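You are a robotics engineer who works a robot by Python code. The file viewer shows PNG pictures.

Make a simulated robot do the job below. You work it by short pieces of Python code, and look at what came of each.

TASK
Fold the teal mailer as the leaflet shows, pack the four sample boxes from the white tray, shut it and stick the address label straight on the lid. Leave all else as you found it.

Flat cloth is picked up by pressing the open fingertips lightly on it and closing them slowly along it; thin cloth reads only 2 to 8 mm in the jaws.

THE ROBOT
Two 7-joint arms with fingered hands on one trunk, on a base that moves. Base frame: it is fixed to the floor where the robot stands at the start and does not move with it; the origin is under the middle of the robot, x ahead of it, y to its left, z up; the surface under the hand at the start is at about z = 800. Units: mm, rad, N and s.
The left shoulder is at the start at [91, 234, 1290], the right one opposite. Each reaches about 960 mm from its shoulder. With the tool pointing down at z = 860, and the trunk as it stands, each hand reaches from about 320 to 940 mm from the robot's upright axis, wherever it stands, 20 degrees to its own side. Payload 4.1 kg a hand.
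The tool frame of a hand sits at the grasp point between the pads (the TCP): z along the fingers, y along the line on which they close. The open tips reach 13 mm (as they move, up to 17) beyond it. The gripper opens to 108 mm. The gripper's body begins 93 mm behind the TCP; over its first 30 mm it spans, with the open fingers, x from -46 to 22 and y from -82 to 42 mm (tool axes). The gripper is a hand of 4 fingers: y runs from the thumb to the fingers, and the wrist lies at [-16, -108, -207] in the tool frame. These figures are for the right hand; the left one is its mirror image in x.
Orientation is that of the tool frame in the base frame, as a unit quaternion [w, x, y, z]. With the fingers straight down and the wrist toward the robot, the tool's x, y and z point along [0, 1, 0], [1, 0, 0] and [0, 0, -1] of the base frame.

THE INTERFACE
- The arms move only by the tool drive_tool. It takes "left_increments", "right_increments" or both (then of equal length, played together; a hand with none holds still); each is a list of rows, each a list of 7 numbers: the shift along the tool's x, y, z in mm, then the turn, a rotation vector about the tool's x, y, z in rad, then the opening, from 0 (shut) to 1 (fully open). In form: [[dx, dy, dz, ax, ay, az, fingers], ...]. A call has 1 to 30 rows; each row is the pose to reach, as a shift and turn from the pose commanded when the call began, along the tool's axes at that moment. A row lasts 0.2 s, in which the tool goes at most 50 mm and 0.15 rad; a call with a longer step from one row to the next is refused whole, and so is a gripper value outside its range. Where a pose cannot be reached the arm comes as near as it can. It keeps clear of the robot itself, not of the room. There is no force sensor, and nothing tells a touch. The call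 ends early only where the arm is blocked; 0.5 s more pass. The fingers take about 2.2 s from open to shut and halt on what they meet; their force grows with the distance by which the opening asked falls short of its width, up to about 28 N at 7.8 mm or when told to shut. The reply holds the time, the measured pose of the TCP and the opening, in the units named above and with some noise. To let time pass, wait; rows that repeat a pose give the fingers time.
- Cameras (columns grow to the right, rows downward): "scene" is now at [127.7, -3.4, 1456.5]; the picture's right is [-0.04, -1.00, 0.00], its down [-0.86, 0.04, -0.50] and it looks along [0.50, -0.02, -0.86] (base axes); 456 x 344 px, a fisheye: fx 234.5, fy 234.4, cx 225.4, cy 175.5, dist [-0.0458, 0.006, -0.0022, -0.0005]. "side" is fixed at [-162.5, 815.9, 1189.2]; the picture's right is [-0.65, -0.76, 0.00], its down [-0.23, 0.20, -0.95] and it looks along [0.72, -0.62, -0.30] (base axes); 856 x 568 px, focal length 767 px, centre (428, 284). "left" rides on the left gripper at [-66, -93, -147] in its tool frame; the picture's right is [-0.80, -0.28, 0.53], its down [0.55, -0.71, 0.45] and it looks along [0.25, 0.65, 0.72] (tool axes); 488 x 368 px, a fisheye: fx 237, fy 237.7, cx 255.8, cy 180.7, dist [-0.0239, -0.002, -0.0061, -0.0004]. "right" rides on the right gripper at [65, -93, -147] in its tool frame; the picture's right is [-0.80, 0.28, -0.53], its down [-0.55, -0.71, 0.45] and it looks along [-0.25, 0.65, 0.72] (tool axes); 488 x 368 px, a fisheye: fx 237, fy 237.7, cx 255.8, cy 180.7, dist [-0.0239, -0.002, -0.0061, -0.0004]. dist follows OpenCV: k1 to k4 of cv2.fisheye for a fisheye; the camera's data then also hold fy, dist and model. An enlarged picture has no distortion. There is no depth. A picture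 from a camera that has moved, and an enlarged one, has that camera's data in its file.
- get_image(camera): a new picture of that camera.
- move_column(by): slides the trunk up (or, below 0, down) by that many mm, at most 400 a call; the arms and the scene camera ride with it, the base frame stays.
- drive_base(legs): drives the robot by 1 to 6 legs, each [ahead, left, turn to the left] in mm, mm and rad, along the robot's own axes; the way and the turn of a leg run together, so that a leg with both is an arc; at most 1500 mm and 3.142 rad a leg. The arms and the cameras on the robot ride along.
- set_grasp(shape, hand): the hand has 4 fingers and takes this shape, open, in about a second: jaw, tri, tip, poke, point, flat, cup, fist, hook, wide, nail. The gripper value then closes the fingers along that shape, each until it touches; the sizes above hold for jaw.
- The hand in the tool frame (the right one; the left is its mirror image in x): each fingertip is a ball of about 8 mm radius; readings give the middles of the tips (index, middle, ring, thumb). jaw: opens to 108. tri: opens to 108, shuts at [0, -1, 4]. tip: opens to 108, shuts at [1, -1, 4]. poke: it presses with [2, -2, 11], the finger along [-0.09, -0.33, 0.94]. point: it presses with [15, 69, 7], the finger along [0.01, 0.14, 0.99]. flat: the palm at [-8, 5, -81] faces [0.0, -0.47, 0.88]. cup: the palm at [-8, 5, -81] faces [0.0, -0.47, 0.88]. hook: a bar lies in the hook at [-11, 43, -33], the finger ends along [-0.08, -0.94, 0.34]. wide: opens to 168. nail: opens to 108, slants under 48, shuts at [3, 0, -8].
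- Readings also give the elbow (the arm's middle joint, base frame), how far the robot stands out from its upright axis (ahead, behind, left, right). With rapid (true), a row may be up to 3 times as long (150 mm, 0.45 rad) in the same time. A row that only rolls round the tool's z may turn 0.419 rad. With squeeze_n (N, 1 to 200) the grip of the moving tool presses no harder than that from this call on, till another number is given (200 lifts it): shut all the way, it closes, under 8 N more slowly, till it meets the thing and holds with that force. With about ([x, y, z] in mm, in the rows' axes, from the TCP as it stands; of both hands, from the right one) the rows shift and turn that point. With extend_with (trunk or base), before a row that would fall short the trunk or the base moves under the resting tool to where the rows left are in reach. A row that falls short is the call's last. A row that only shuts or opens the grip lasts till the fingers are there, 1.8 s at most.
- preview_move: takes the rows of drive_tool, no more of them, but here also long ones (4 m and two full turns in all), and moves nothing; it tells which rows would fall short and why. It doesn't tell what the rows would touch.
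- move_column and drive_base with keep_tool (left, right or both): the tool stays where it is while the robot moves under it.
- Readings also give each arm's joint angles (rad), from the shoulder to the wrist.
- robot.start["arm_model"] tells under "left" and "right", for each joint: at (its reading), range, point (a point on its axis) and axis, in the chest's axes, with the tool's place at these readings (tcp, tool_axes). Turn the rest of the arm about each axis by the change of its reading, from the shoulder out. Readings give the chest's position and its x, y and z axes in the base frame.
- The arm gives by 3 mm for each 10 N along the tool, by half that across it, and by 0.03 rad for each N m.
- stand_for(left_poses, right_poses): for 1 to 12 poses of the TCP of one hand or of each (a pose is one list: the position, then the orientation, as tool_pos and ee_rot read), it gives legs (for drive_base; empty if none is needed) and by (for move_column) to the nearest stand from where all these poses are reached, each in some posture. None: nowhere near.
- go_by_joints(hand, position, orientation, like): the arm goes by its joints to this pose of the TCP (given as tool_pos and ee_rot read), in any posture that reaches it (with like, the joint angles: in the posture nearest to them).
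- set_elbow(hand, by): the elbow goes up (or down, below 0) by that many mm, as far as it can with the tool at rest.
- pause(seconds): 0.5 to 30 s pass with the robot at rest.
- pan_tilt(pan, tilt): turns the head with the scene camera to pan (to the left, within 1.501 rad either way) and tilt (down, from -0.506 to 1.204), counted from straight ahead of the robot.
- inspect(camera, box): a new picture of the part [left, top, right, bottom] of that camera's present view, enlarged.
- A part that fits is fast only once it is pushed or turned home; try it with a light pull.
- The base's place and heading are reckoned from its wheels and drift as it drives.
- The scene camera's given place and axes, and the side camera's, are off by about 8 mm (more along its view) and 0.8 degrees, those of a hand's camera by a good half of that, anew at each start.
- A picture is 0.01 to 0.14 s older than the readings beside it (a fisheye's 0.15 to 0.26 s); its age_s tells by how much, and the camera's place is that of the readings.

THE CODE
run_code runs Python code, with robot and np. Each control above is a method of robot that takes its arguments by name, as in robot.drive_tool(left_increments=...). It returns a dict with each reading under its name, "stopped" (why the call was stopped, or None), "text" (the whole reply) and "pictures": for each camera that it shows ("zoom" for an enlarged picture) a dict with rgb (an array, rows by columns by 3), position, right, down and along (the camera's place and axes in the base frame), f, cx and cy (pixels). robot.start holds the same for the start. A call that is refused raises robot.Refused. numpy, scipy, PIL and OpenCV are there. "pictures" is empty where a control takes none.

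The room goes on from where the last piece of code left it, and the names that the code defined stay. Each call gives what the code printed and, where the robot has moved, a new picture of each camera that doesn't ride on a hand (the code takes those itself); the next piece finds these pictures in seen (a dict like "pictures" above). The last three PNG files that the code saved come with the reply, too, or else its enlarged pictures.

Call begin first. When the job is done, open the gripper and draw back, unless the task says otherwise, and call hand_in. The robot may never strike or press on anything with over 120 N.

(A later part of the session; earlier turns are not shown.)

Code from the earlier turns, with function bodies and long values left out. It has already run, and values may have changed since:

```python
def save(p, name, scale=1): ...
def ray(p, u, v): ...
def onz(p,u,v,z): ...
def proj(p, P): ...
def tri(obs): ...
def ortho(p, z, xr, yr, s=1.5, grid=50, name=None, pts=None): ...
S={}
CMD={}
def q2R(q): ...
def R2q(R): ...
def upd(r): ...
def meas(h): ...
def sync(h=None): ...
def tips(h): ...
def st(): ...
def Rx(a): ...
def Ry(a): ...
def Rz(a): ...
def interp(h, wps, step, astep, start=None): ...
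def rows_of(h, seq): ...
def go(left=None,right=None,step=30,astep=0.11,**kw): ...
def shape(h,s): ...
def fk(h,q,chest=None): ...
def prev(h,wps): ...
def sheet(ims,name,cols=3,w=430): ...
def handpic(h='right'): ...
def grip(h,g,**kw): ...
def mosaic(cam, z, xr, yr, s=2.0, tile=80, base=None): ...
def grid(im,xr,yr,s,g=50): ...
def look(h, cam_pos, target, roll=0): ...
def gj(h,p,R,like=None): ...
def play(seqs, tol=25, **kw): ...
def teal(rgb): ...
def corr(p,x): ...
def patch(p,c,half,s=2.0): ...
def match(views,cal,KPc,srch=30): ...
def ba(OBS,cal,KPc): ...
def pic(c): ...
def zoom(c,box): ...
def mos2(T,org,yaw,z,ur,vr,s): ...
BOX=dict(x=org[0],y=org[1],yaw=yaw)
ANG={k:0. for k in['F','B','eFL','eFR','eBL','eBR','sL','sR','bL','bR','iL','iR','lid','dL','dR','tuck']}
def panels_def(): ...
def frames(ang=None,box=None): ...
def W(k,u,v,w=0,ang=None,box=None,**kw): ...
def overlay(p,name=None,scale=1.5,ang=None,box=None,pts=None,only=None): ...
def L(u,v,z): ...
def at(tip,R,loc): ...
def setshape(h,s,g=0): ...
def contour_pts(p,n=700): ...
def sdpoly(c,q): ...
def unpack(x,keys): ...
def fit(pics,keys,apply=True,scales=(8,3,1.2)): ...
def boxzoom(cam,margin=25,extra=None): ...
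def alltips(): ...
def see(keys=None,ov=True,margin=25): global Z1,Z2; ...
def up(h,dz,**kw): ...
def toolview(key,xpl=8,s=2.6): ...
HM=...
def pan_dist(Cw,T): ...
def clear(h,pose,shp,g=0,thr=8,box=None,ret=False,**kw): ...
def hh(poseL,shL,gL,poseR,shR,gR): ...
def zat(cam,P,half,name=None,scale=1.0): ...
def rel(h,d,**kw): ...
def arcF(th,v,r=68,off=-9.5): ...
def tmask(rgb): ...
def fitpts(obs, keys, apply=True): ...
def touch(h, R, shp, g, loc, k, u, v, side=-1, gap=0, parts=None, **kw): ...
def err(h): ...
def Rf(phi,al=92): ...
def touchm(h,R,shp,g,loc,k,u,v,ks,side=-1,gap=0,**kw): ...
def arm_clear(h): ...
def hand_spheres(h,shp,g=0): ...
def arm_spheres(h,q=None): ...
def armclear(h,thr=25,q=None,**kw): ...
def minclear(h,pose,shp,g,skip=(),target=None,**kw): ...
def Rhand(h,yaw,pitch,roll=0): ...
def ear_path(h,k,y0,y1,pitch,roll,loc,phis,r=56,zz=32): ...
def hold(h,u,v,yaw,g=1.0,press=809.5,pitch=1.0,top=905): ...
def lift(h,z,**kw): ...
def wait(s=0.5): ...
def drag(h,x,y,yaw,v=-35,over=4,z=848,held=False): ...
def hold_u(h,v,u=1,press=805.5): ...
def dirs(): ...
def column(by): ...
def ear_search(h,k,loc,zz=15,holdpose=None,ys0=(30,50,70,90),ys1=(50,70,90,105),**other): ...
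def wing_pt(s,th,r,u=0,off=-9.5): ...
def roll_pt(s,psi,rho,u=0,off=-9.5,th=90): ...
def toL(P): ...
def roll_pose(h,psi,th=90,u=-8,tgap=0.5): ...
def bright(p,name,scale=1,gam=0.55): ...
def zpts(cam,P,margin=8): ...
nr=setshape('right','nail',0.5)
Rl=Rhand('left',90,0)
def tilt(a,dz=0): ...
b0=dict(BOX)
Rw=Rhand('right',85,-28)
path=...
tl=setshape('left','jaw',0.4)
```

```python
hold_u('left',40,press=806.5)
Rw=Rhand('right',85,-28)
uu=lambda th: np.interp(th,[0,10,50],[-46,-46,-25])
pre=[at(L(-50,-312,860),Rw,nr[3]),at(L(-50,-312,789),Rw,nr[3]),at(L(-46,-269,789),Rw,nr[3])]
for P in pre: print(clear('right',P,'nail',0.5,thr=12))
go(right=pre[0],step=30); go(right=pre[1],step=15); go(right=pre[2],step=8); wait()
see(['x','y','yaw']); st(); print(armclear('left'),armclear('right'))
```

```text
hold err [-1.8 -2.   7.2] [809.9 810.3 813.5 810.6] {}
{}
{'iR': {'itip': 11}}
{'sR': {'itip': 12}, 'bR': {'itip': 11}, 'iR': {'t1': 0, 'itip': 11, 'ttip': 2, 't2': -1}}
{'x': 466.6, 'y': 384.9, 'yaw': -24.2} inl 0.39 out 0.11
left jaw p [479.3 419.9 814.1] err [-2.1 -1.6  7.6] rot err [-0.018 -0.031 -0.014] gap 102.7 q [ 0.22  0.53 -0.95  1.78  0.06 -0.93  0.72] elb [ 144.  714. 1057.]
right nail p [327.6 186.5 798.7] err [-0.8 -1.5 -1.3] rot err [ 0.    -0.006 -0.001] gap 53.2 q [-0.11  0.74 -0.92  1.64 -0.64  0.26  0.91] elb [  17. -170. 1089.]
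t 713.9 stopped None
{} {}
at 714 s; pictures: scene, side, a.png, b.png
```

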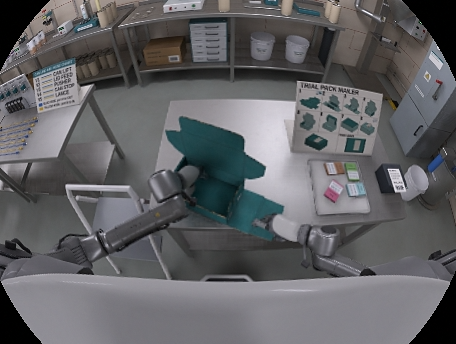

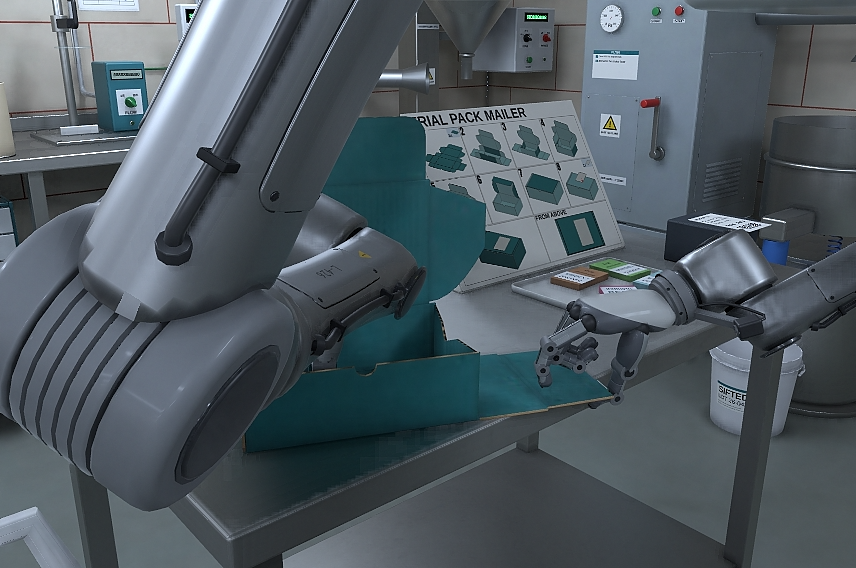

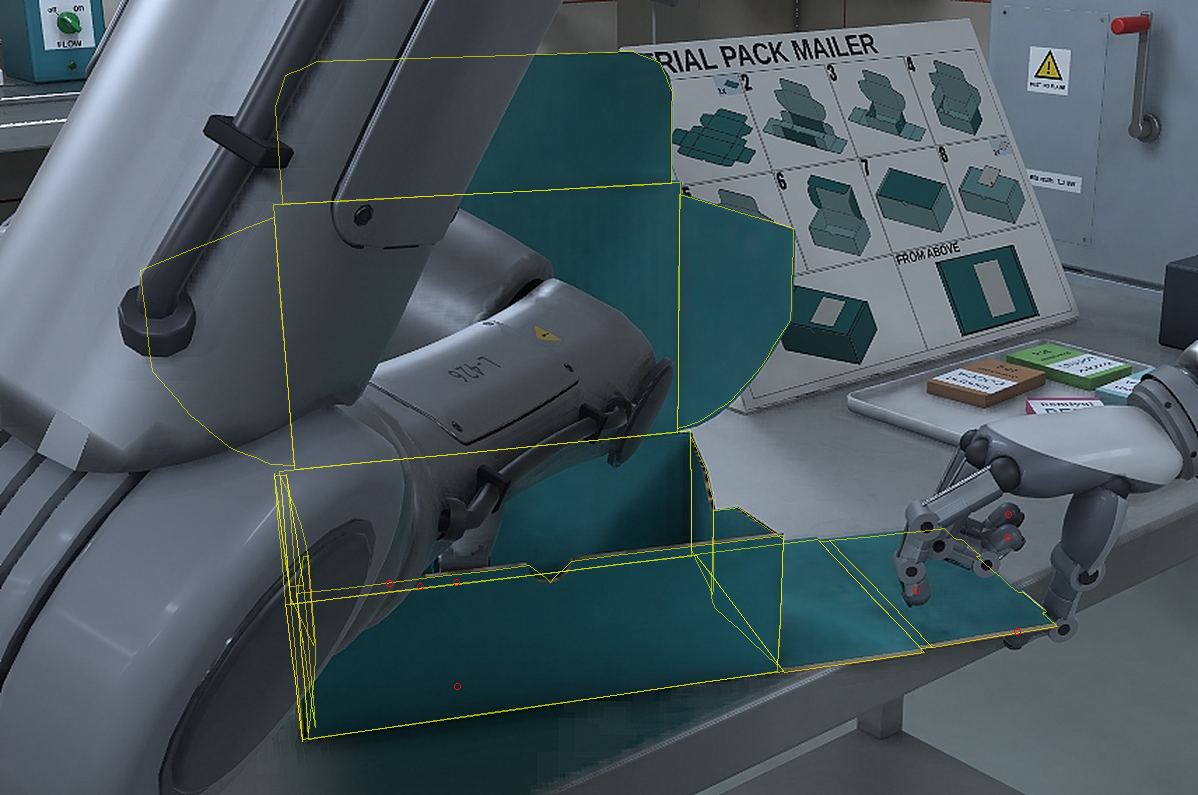

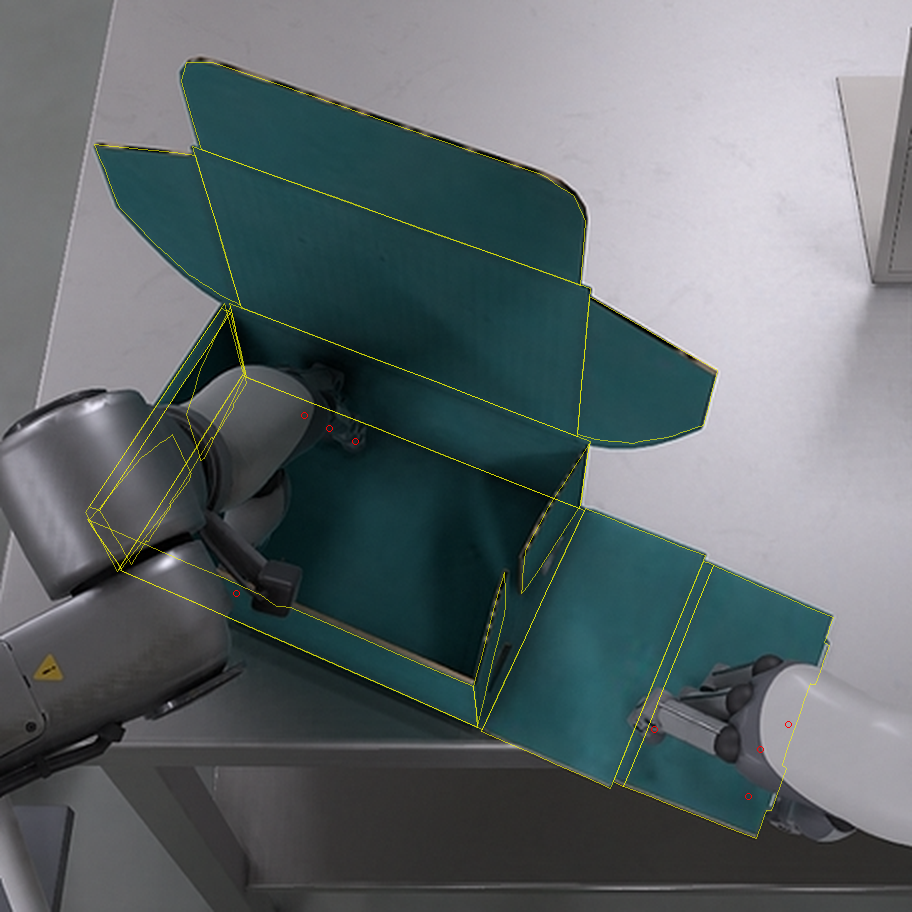

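```python
go(right=[at(wing_pt(-1,th,147,uu(th)),Rw,nr[3]) for th in range(0,51,5)],step=10); wait()
ANG.update(sR=50)
see(['x','y','yaw','sR','bR=iR']); print(err('left'),err('right'))
```

```text
{'x': 468.9, 'y': 383.0, 'yaw': -23.3, 'sR': 43.0, 'bR=iR': 7.5} inl 0.4 out 0.11
[ 1.  -2.6  7.7] [-0.5 -0.4 -1.2]
at 719 s; pictures: scene, side, a.png, b.png
```

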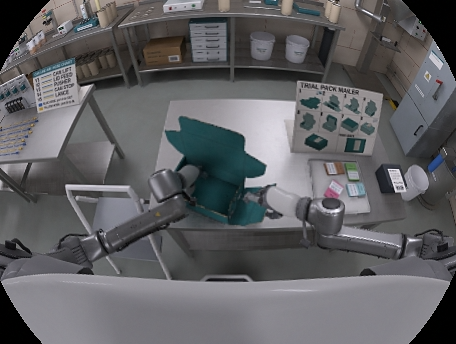

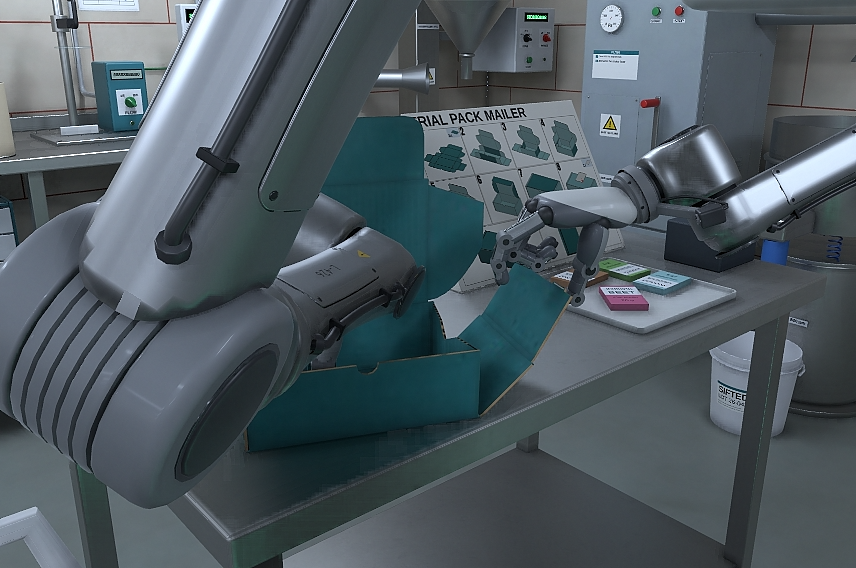

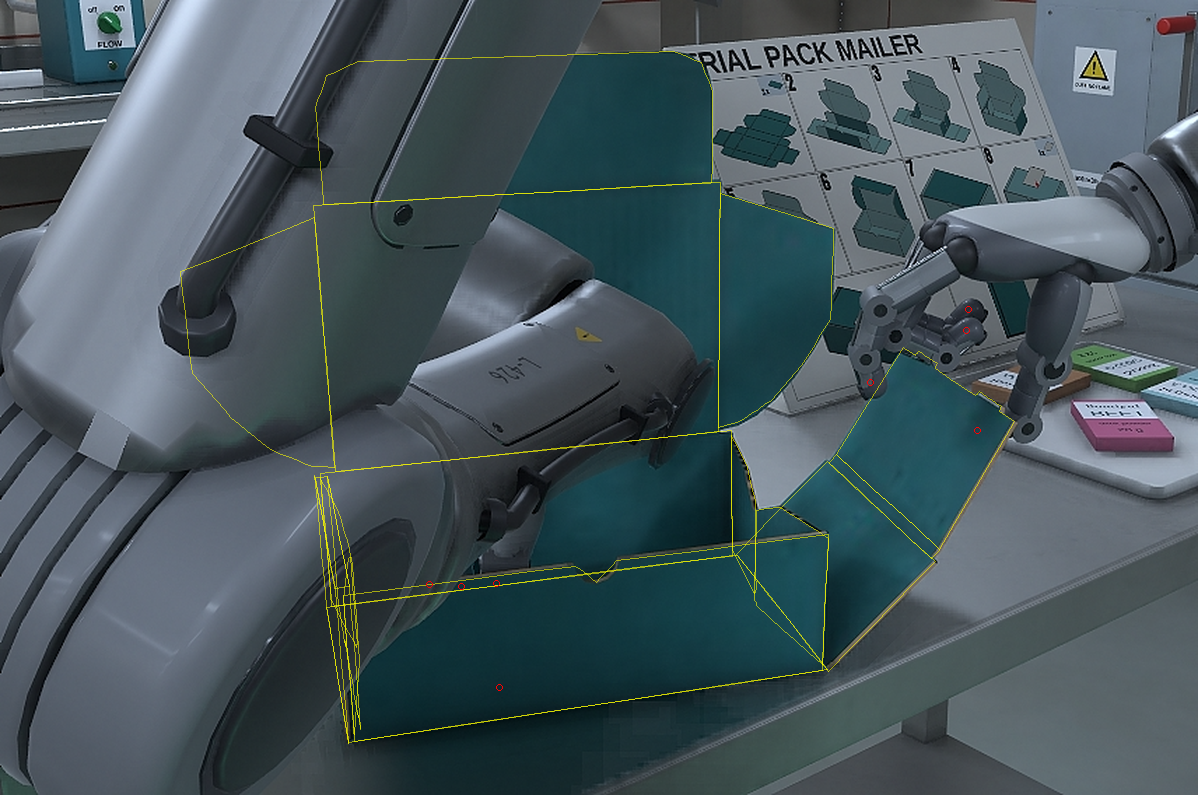

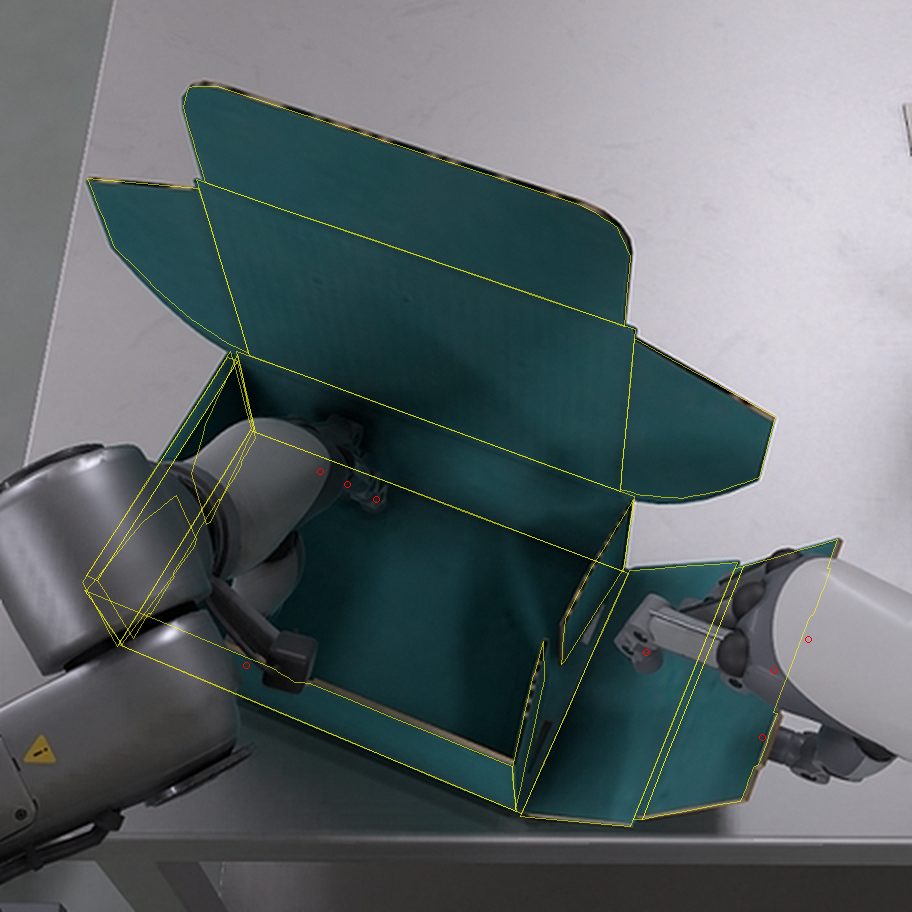

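```python
ANG.update(bR=0,iR=0)
go(right=[at(wing_pt(-1,th,147,uu(th)+(th-50)*0.25),Rw,nr[3]) for th in range(55,91,5)]+[at(roll_pt(-1,psi,62,-15),Rw,nr[3]) for psi in (10,20)],step=10); wait()
ANG.update(sR=88,bR=12,iR=12)
see(['x','y','yaw','sR','bR=iR']); print(err('left'),err('right'))
```

```text
{'x': 468.8, 'y': 383.3, 'yaw': -23.4, 'sR': 99.2, 'bR=iR': -1.1} inl 0.29 out 0.1
[ 1.9 -2.9  7.9] [ 0.  -1.4 -2.1]
at 724 s; pictures: scene, side, a.png, b.png
```

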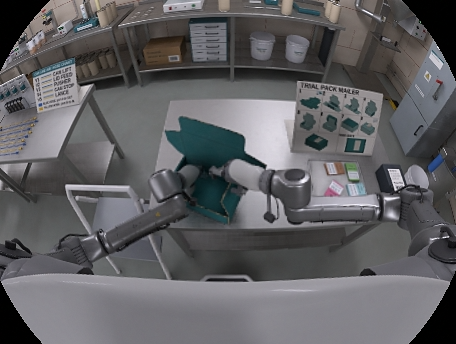

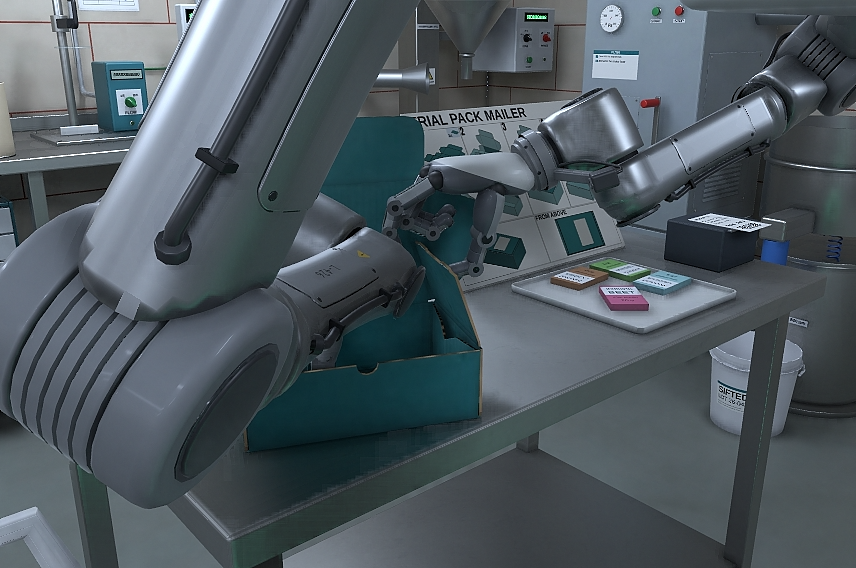

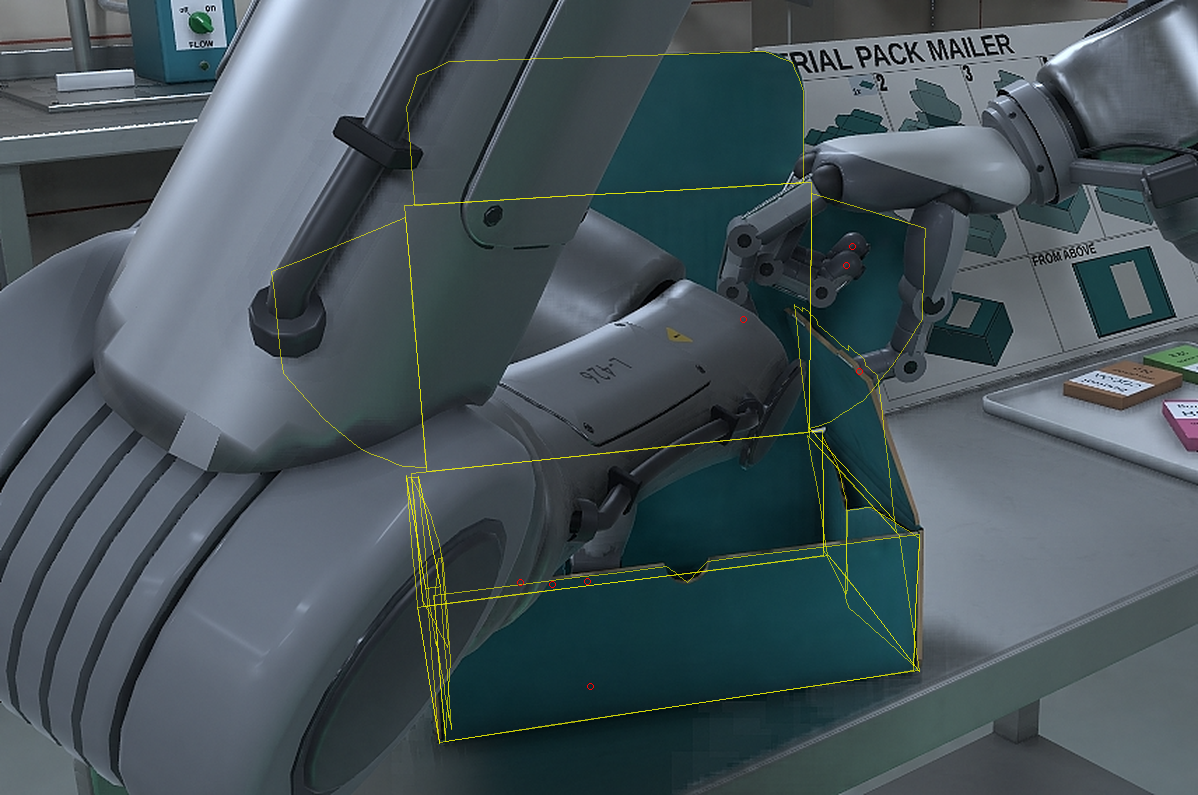

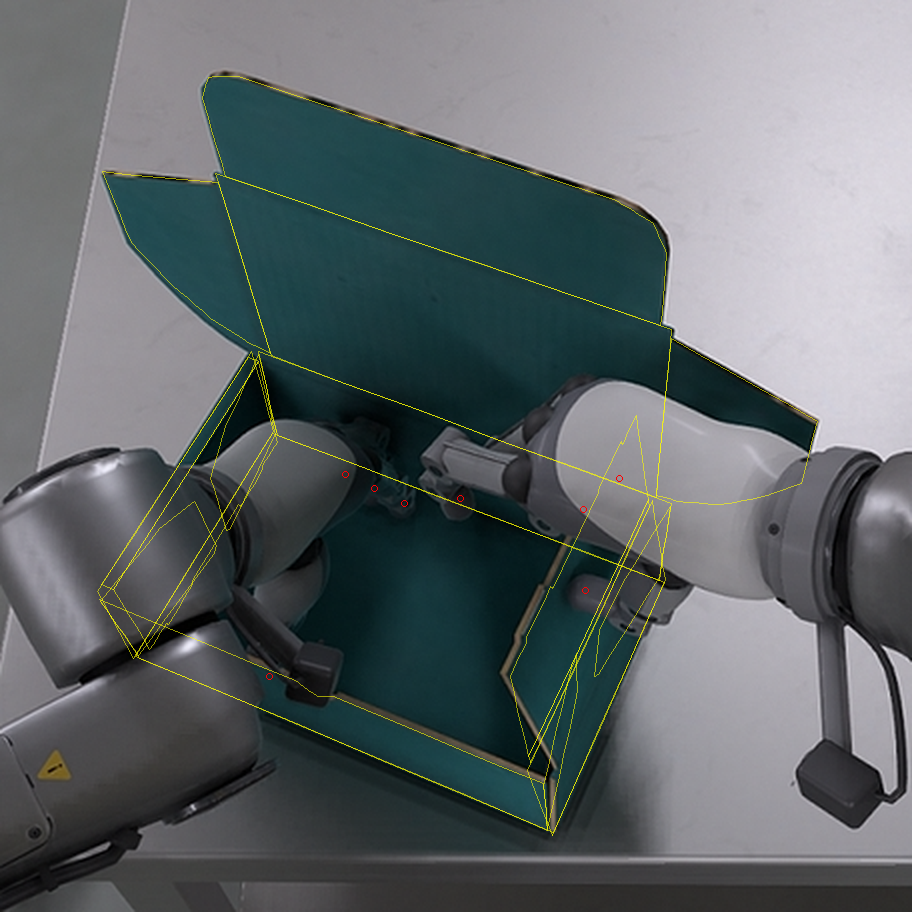

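```python
ANG.update(sR=90,bR=0,iR=0)
P60=at(roll_pt(-1,60,62,-15),Rw,nr[3]); print(hh(meas('left'),'jaw',1,P60,'nail',0.5))
go(right=[at(roll_pt(-1,psi,62,-15),Rw,nr[3]) for psi in (30,40,50,60)],step=8); wait()
print(err('left'),err('right')); c=boxzoom('scene'); save(c,'c.png',1.5)
back=[at(roll_pt(-1,psi,62,-15),Rw,nr[3]) for psi in (45,30,20)]+[at(roll_pt(-1,20,62,-15,th=th),Rw,nr[3]) for th in (80,70,60,50,42)]
go(right=back,step=12); 
go(right=(CMD['right'][0]+Rz(BOX['yaw'])@np.array([0,-25,70]),Rw),step=20)
ANG.update(sR=59,bR=10,iR=10)
see(['x','y','yaw','sR','bR=iR']); print(err('left'),err('right'))
```

```text
(27, 'palm', 'itip')
[ 1.  -2.6  8.9] [-0.9  0.9 -0.9]
{'x': 468.2, 'y': 384.4, 'yaw': -24.0, 'sR': 60.0, 'bR=iR': 11.5} inl 0.43 out 0.09
[-0.1 -1.1  8.1] [-1.6 -0.2 -2.2]
at 733 s; pictures: scene, side, c.png, a.png, b.png
```

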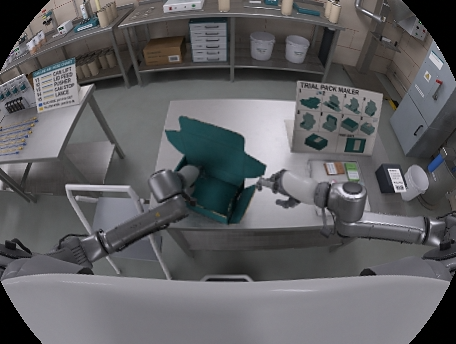

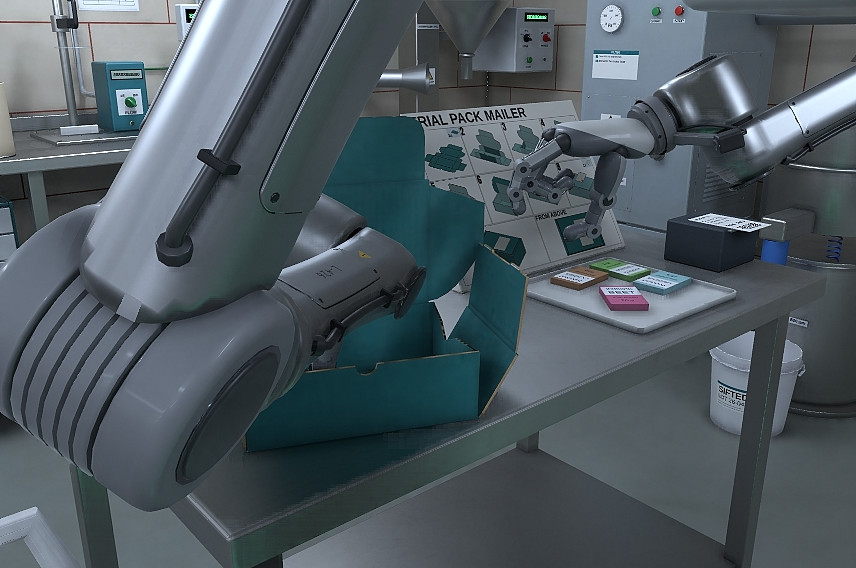

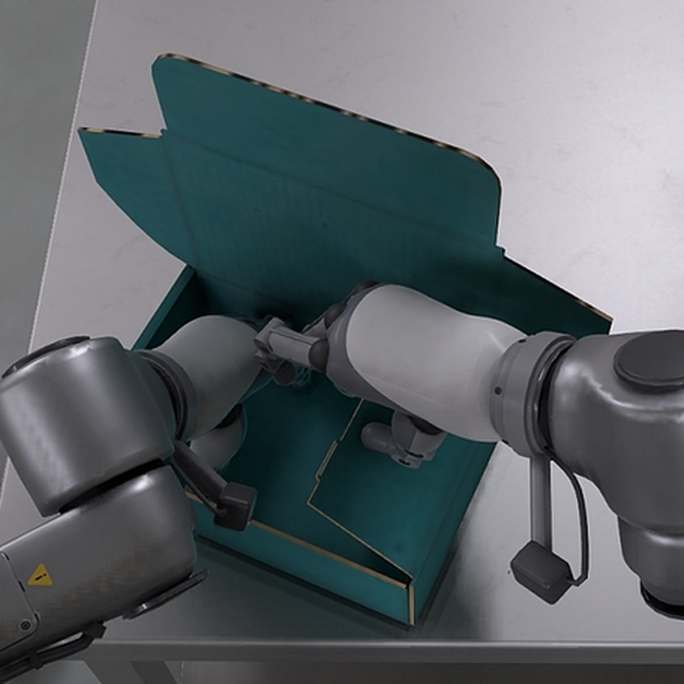

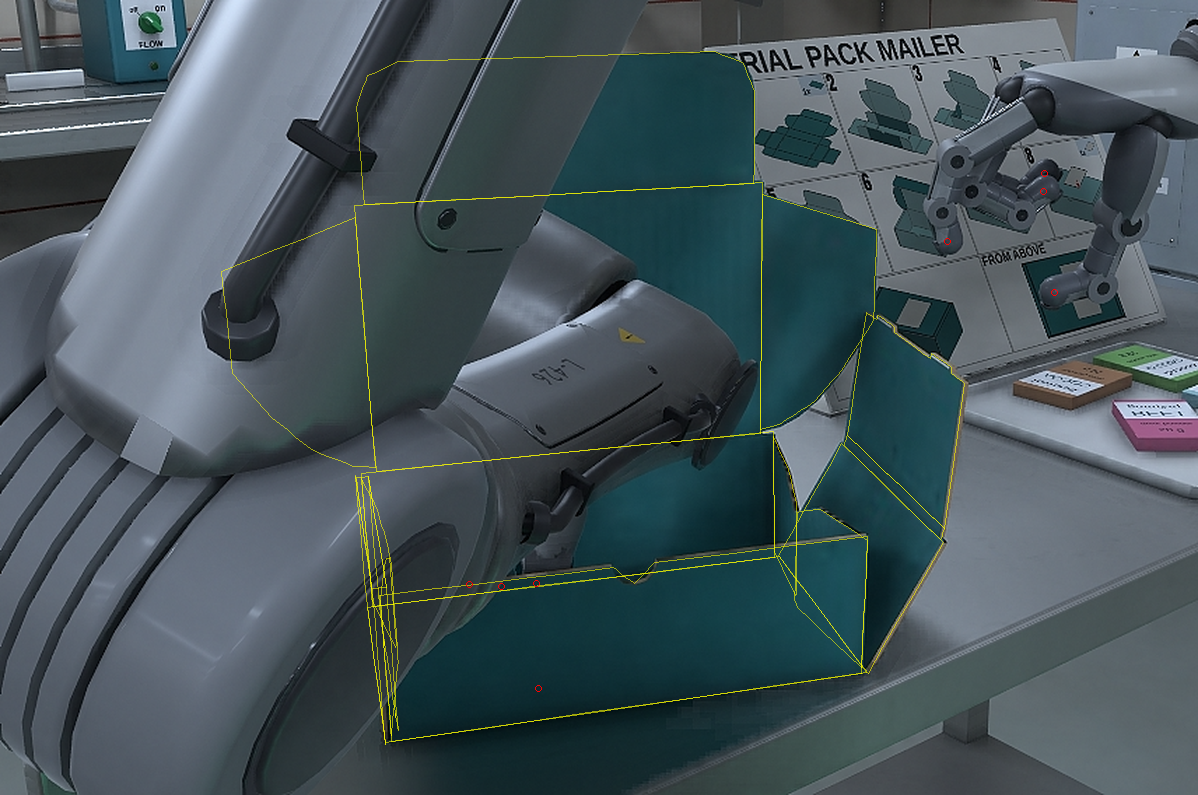

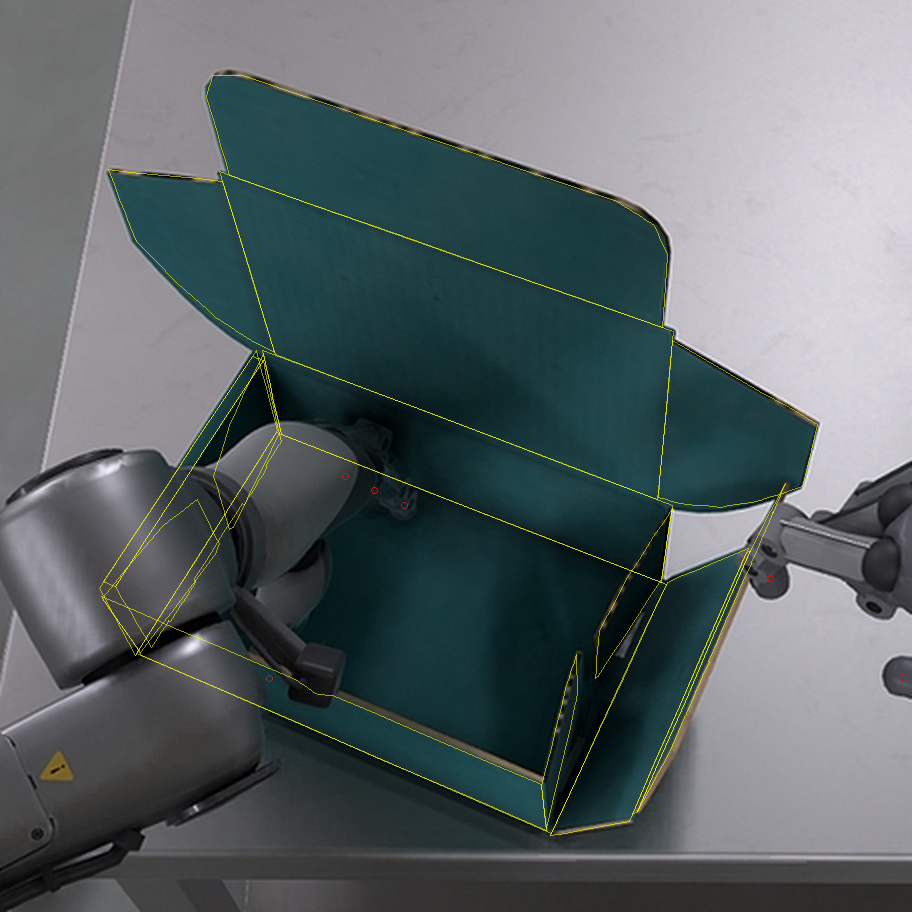

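```python
go(right=(CMD['right'][0]+Rz(BOX['yaw'])@np.array([0,-70,0]),Rw),step=20)
tr=setshape('right','jaw',0.56); print(tr)
h='right'
pre=[roll_pose(h,20,th)[0][:2]+(0.56,) for th in range(45,86,5)]
rl=[roll_pose(h,psi)[0][:2]+(0.56,) for psi in range(20,91,10)]
print(CMD['right'][0],pre[0][0],clear(h,pre[0],'jaw',0.56,thr=12))
for P,psi in zip(rl,range(20,91,10)): print(psi,clear(h,P,'jaw',0.56,thr=4,sR=90,bR=psi/2,iR=psi/2),hh(meas('left'),'jaw',1,P,'jaw',0.56))
go(right=[(pre[0][0]+[0,0,50],pre[0][1]),pre[0]],step=20)
print(armclear('right'))
go(right=pre+rl,step=10); wait()
ANG.update(sR=90,bR=45,iR=45)
see(['x','y','yaw']); st()
```

```text
[[  9.2  38.2   4.7]
 [-11.1  38.8   3.1]
 [-27.1  37.8   0. ]
 [ -4.2 -38.    2.6]]
[343.698 129.844 989.772] [360.217 161.511 891.965] {}
20 {'iR': {'rtip': 3, 'i2': 3, 'itip': 0, 'mtip': 1, 'm2': 2}} (92, 'cam', 'itip')
30 {'iR': {'rtip': 3, 'i2': 3, 'itip': 0, 'mtip': 0, 'm2': 2}} (86, 'cam', 'itip')
40 {'iR': {'rtip': 3, 'i2': 3, 'itip': 0, 'mtip': 0, 'm2': 3}} (82, 'cam', 'i2')
50 {'iR': {'rtip': 3, 'i2': 3, 'itip': 0, 'mtip': 0, 'm2': 3}} (78, 'cam', 'i2')
60 {'iR': {'rtip': 3, 'i2': 3, 'itip': 0, 'mtip': 0, 'm2': 4}} (76, 'cam', 'i1')
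70 {'sR': {'ttip': 3}, 'iR': {'rtip': 3, 'i2': 3, 'itip': 0, 'mtip': 0, 'm2': 4}} (75, 'cam', 'i1')
80 {'sR': {'ttip': 1}, 'iR': {'rtip': 3, 'i2': 3, 'itip': 0, 'mtip': 0, 'm2': 4}} (74, 'palm', 'm2')
90 {'sR': {'ttip': 1}, 'iR': {'rtip': 3, 'i2': 3, 'itip': 0, 'mtip': 0}} (70, 'palm', 'm2')
{}
{'x': 468.6, 'y': 384.3, 'yaw': -23.9} inl 0.35 out 0.09
left jaw p [481.3 420.4 814.4] err [-0.1 -1.1  7.9] rot err [-0.018 -0.031 -0.012] gap 102.9 q [ 0.22  0.53 -0.95  1.79  0.06 -0.94  0.72] elb [ 144.  717. 1055.]
right jaw p [421.1 297.4 879. ] err [ 0.4  0.1 -1.7] rot err [ 0.001 -0.007 -0.002] gap 60.8 q [ 0.45  0.76 -1.36  1.74 -0.56 -0.08  1.23] elb [ 211. -162. 1130.]
t 747.0 stopped None
at 747 s; pictures: scene, side, a.png, b.png
```

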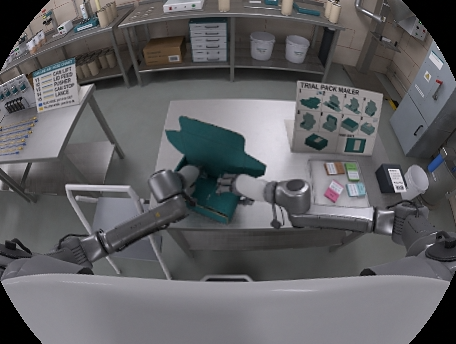

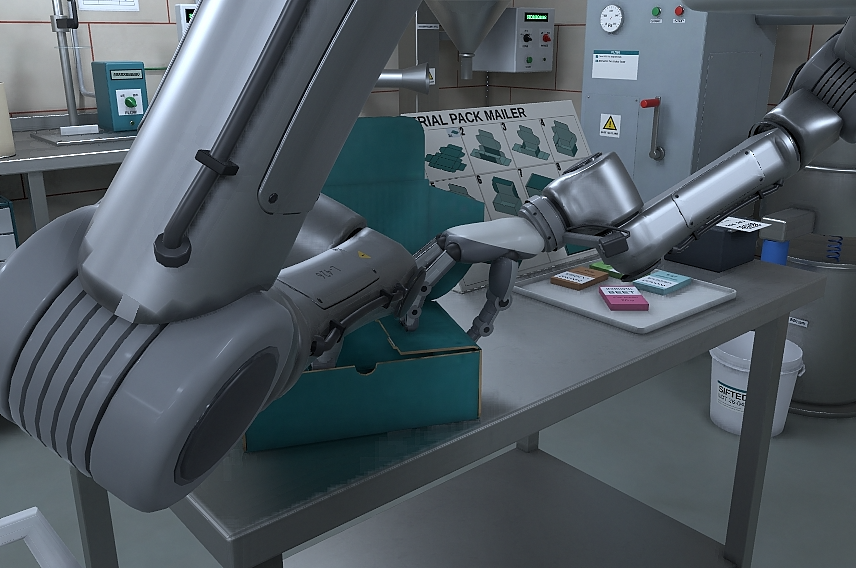

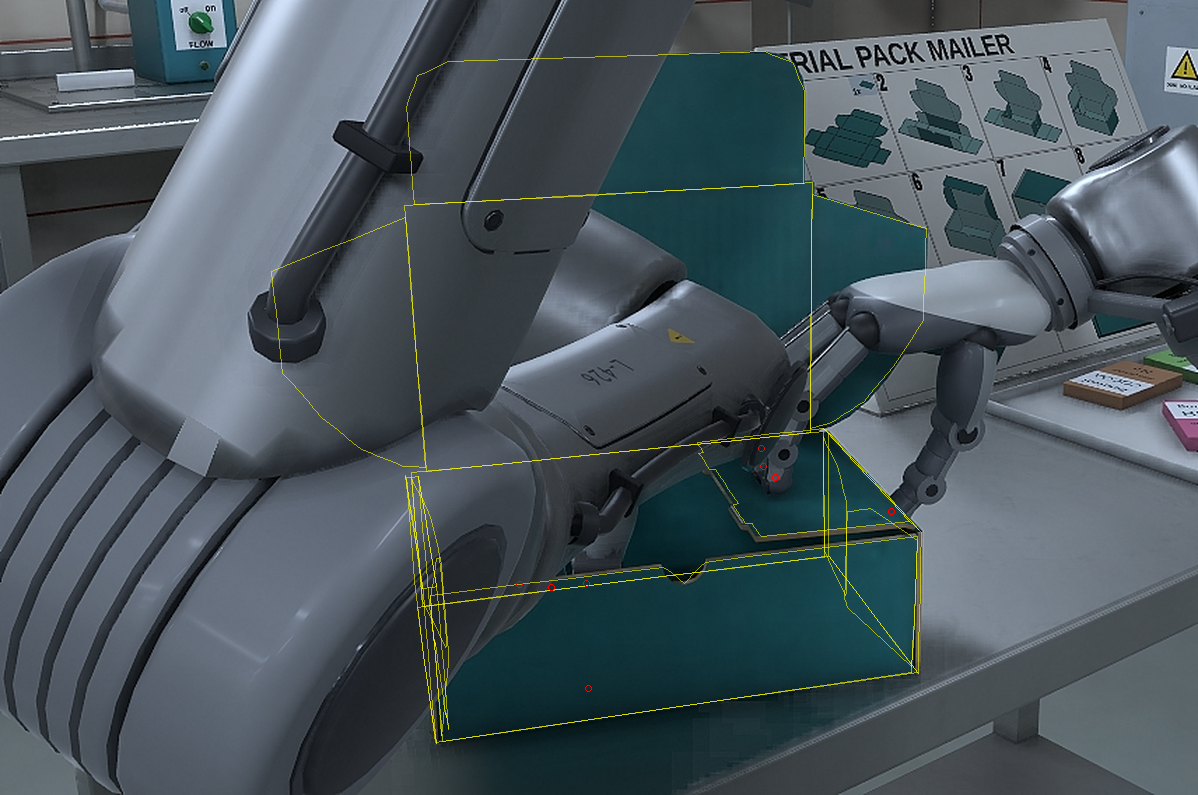

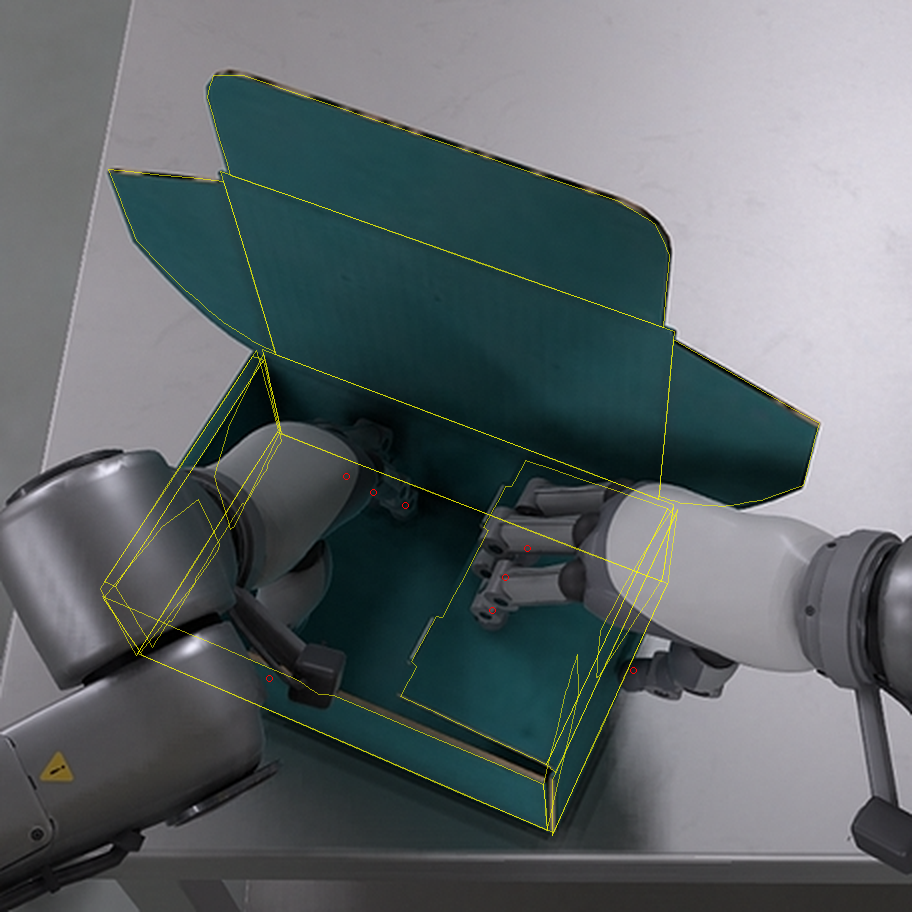

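```python
rl=[roll_pose(h,psi,tgap=3)[0] for psi in range(100,151,10)]
for P,psi in zip(rl,range(100,151,10)): print(psi,round(P[2],2),clear(h,P,'jaw',P[2],thr=3,sR=90,bR=psi/2,iR=psi/2),hh(meas('left'),'jaw',1,P,'jaw',P[2]))
go(right=rl,step=6); wait()
ANG.update(sR=90,bR=75,iR=75)
see(['x','y','yaw']); st(); print([toL(t).round(1) for t in tips('right')])
```

```text
100 0.55 {'iR': {'rtip': 3, 'itip': 0, 'mtip': 0}} (69, 'palm', 'm1')
110 0.52 {'iR': {'rtip': 3, 'itip': 0, 'mtip': 0}} (67, 'palm', 'm1')
120 0.48 {'iR': {'rtip': 3, 'itip': 0, 'mtip': 0}} (65, 'palm', 'm1')
130 0.44 {'iR': {'rtip': 2, 'itip': 0, 'mtip': -1}} (67, 'palm', 'm1')
140 0.39 {'iR': {'rtip': 2, 'itip': 0, 'mtip': -1}} (70, 'palm', 'm1')
150 0.33 {'iR': {'rtip': 1, 'i2': 3, 'itip': 0, 'mtip': -1}} (75, 'palm', 'm1')
{'x': 468.5, 'y': 384.2, 'yaw': -23.9} inl 0.37 out 0.1
left jaw p [481.6 420.5 814.6] err [ 0.2 -1.   8.1] rot err [-0.019 -0.034 -0.012] gap 103.0 q [ 0.21  0.53 -0.95  1.79  0.06 -0.93  0.72] elb [ 144.  714. 1058.]
right jaw p [416.9 288.3 844.9] err [-0.3  0.2 -1. ] rot err [ 0.001 -0.005 -0.005] gap 32.6 q [ 0.9   0.73 -1.88  1.79 -0.26 -0.38  1.35] elb [ 333. -122. 1213.]
t 750.2 stopped None
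[array([-17.3, -83.9, 844.1]), array([  0.3, -83.8, 843.9]), array([ 18.5, -85.2, 847.7]), array([  -7.5, -130.7,  839.3])]
at 750 s; pictures: scene, side, a.png, b.png
```

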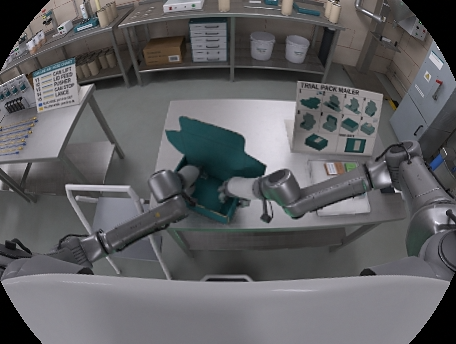

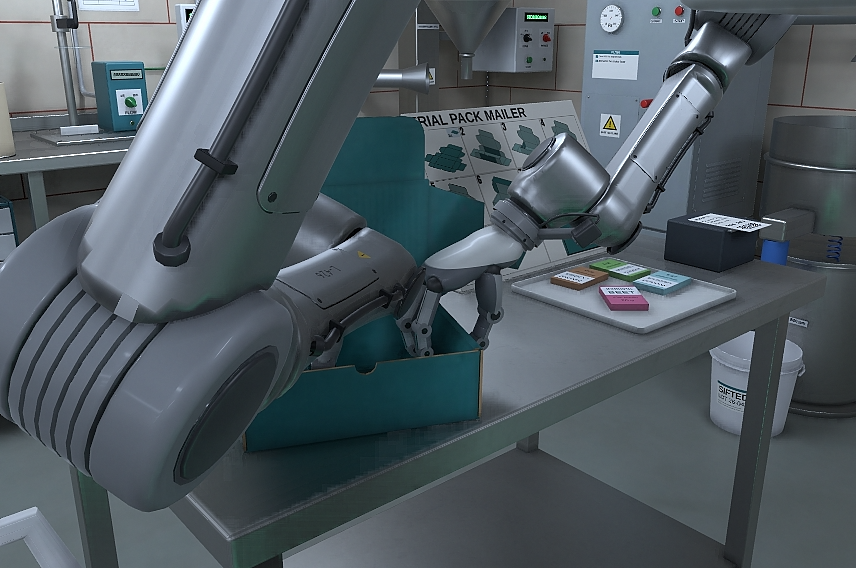

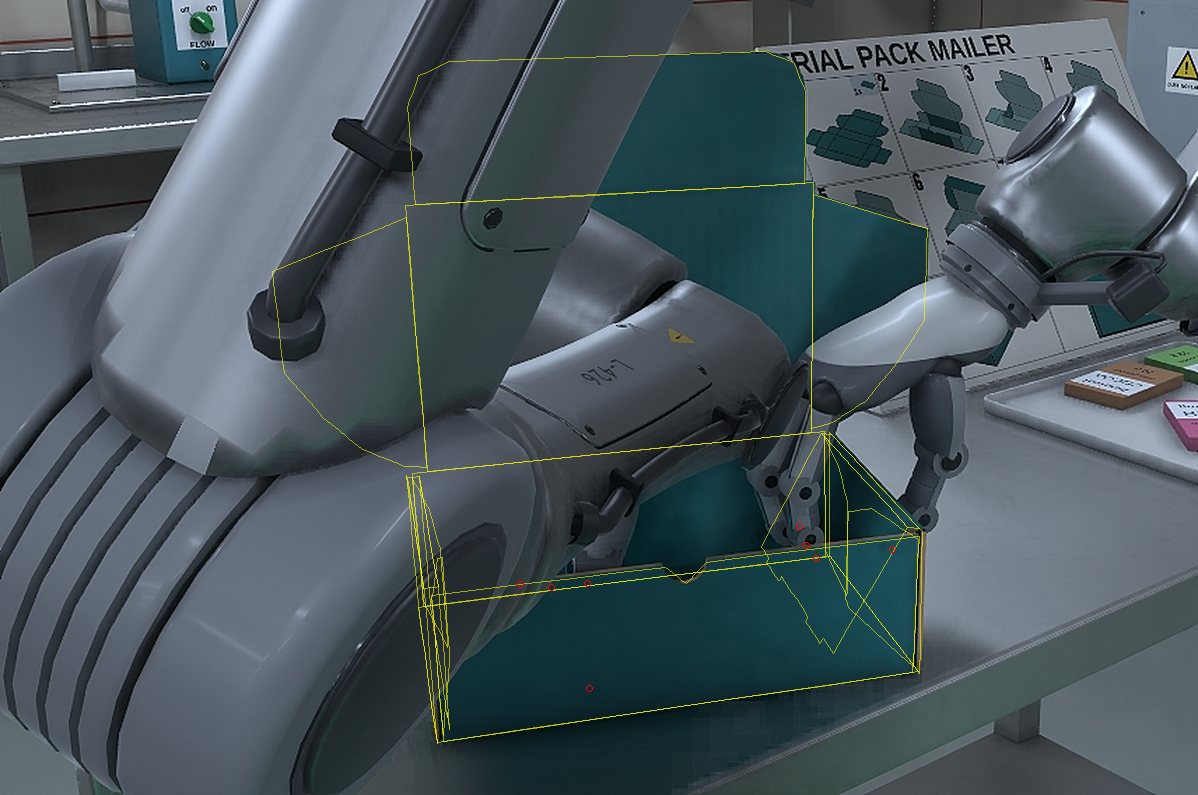

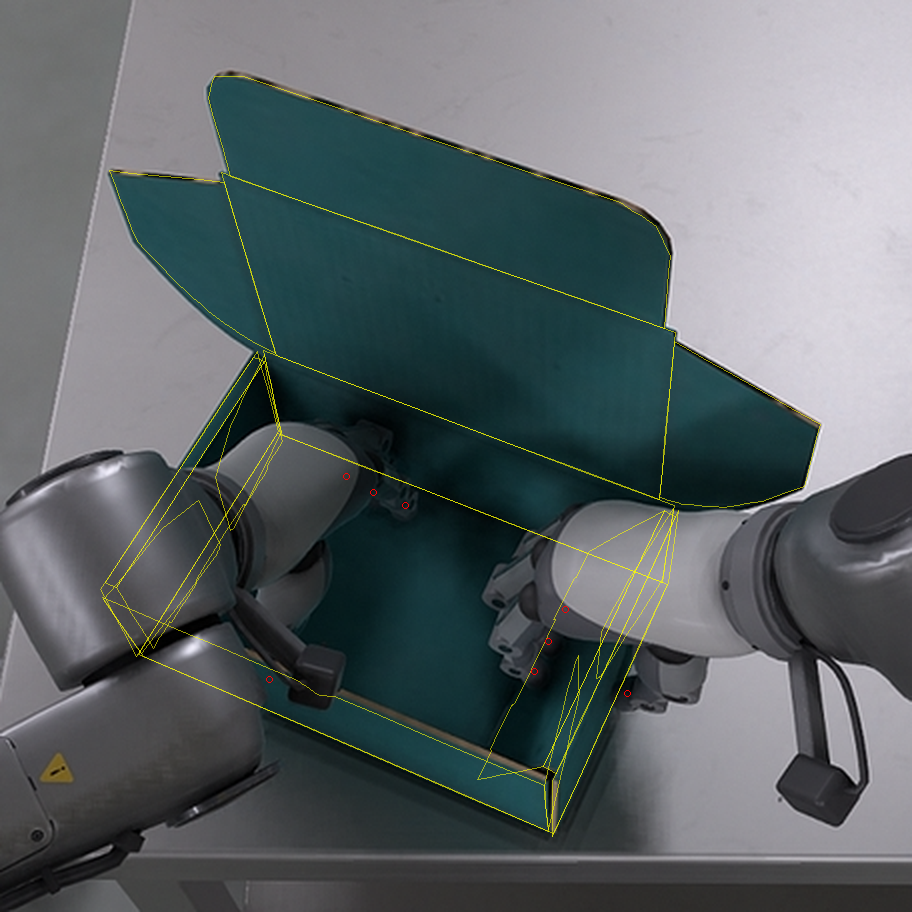

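```python
rl=[roll_pose(h,psi,tgap=tg)[0] for psi,tg in ((160,2.5),(170,2),(180,1.5))]
go(right=rl,step=5); wait()
print(S['right_grip_mm'] if 'right_grip_mm' in S else '', [toL(t).round(1) for t in tips('right')]); st()
grip('right',0); wait()
print([toL(t).round(1) for t in tips('right')]); st()
a=zat('side',L(-76,-117,868),35); save(a,'a.png')
b=zpts('left',np.array([L(-60,-100,803),L(60,-118,812),L(-60,-118,812),L(60,-100,803)]),6); bright(b,'b.png',2,0.45)
```

```text
[array([-15.8, -95.1, 839.9]), array([  2.2, -94.3, 840.5]), array([ 19.3, -94.7, 844.6]), array([  -7.9, -127.1,  837.8])]
left jaw p [481.1 420.2 814.6] err [-0.3 -1.3  8.1] rot err [-0.016 -0.03  -0.012] gap 102.6 q [ 0.22  0.53 -0.95  1.78  0.06 -0.93  0.72] elb [ 145.  714. 1057.]
right jaw p [415.2 281.6 840.9] err [2.2 3.1 3.9] rot err [ 0.004 -0.005  0.   ] gap 25.5 q [ 0.81  0.76 -1.8   1.76 -0.35 -0.31  1.34] elb [ 306. -138. 1195.]
t 751.8 stopped None
[array([-15.3, -95.6, 840.9]), array([  2.9, -95.9, 840.8]), array([ 19.9, -96.1, 844.4]), array([  -7.9, -127.2,  837.8])]
left jaw p [481.2 419.7 815.1] err [-0.2 -1.8  8.6] rot err [-0.02  -0.032 -0.012] gap 103.2 q [ 0.22  0.53 -0.95  1.78  0.06 -0.93  0.72] elb [ 146.  712. 1055.]
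right jaw p [415.1 281.5 841. ] err [2.1 3.  4. ] rot err [ 0.006 -0.005  0.002] gap 23.4 q [ 0.81  0.76 -1.8   1.76 -0.35 -0.31  1.34] elb [ 306. -138. 1195.]
t 753.0 stopped None
at 753 s; pictures: scene, side, a.png, b.png
```

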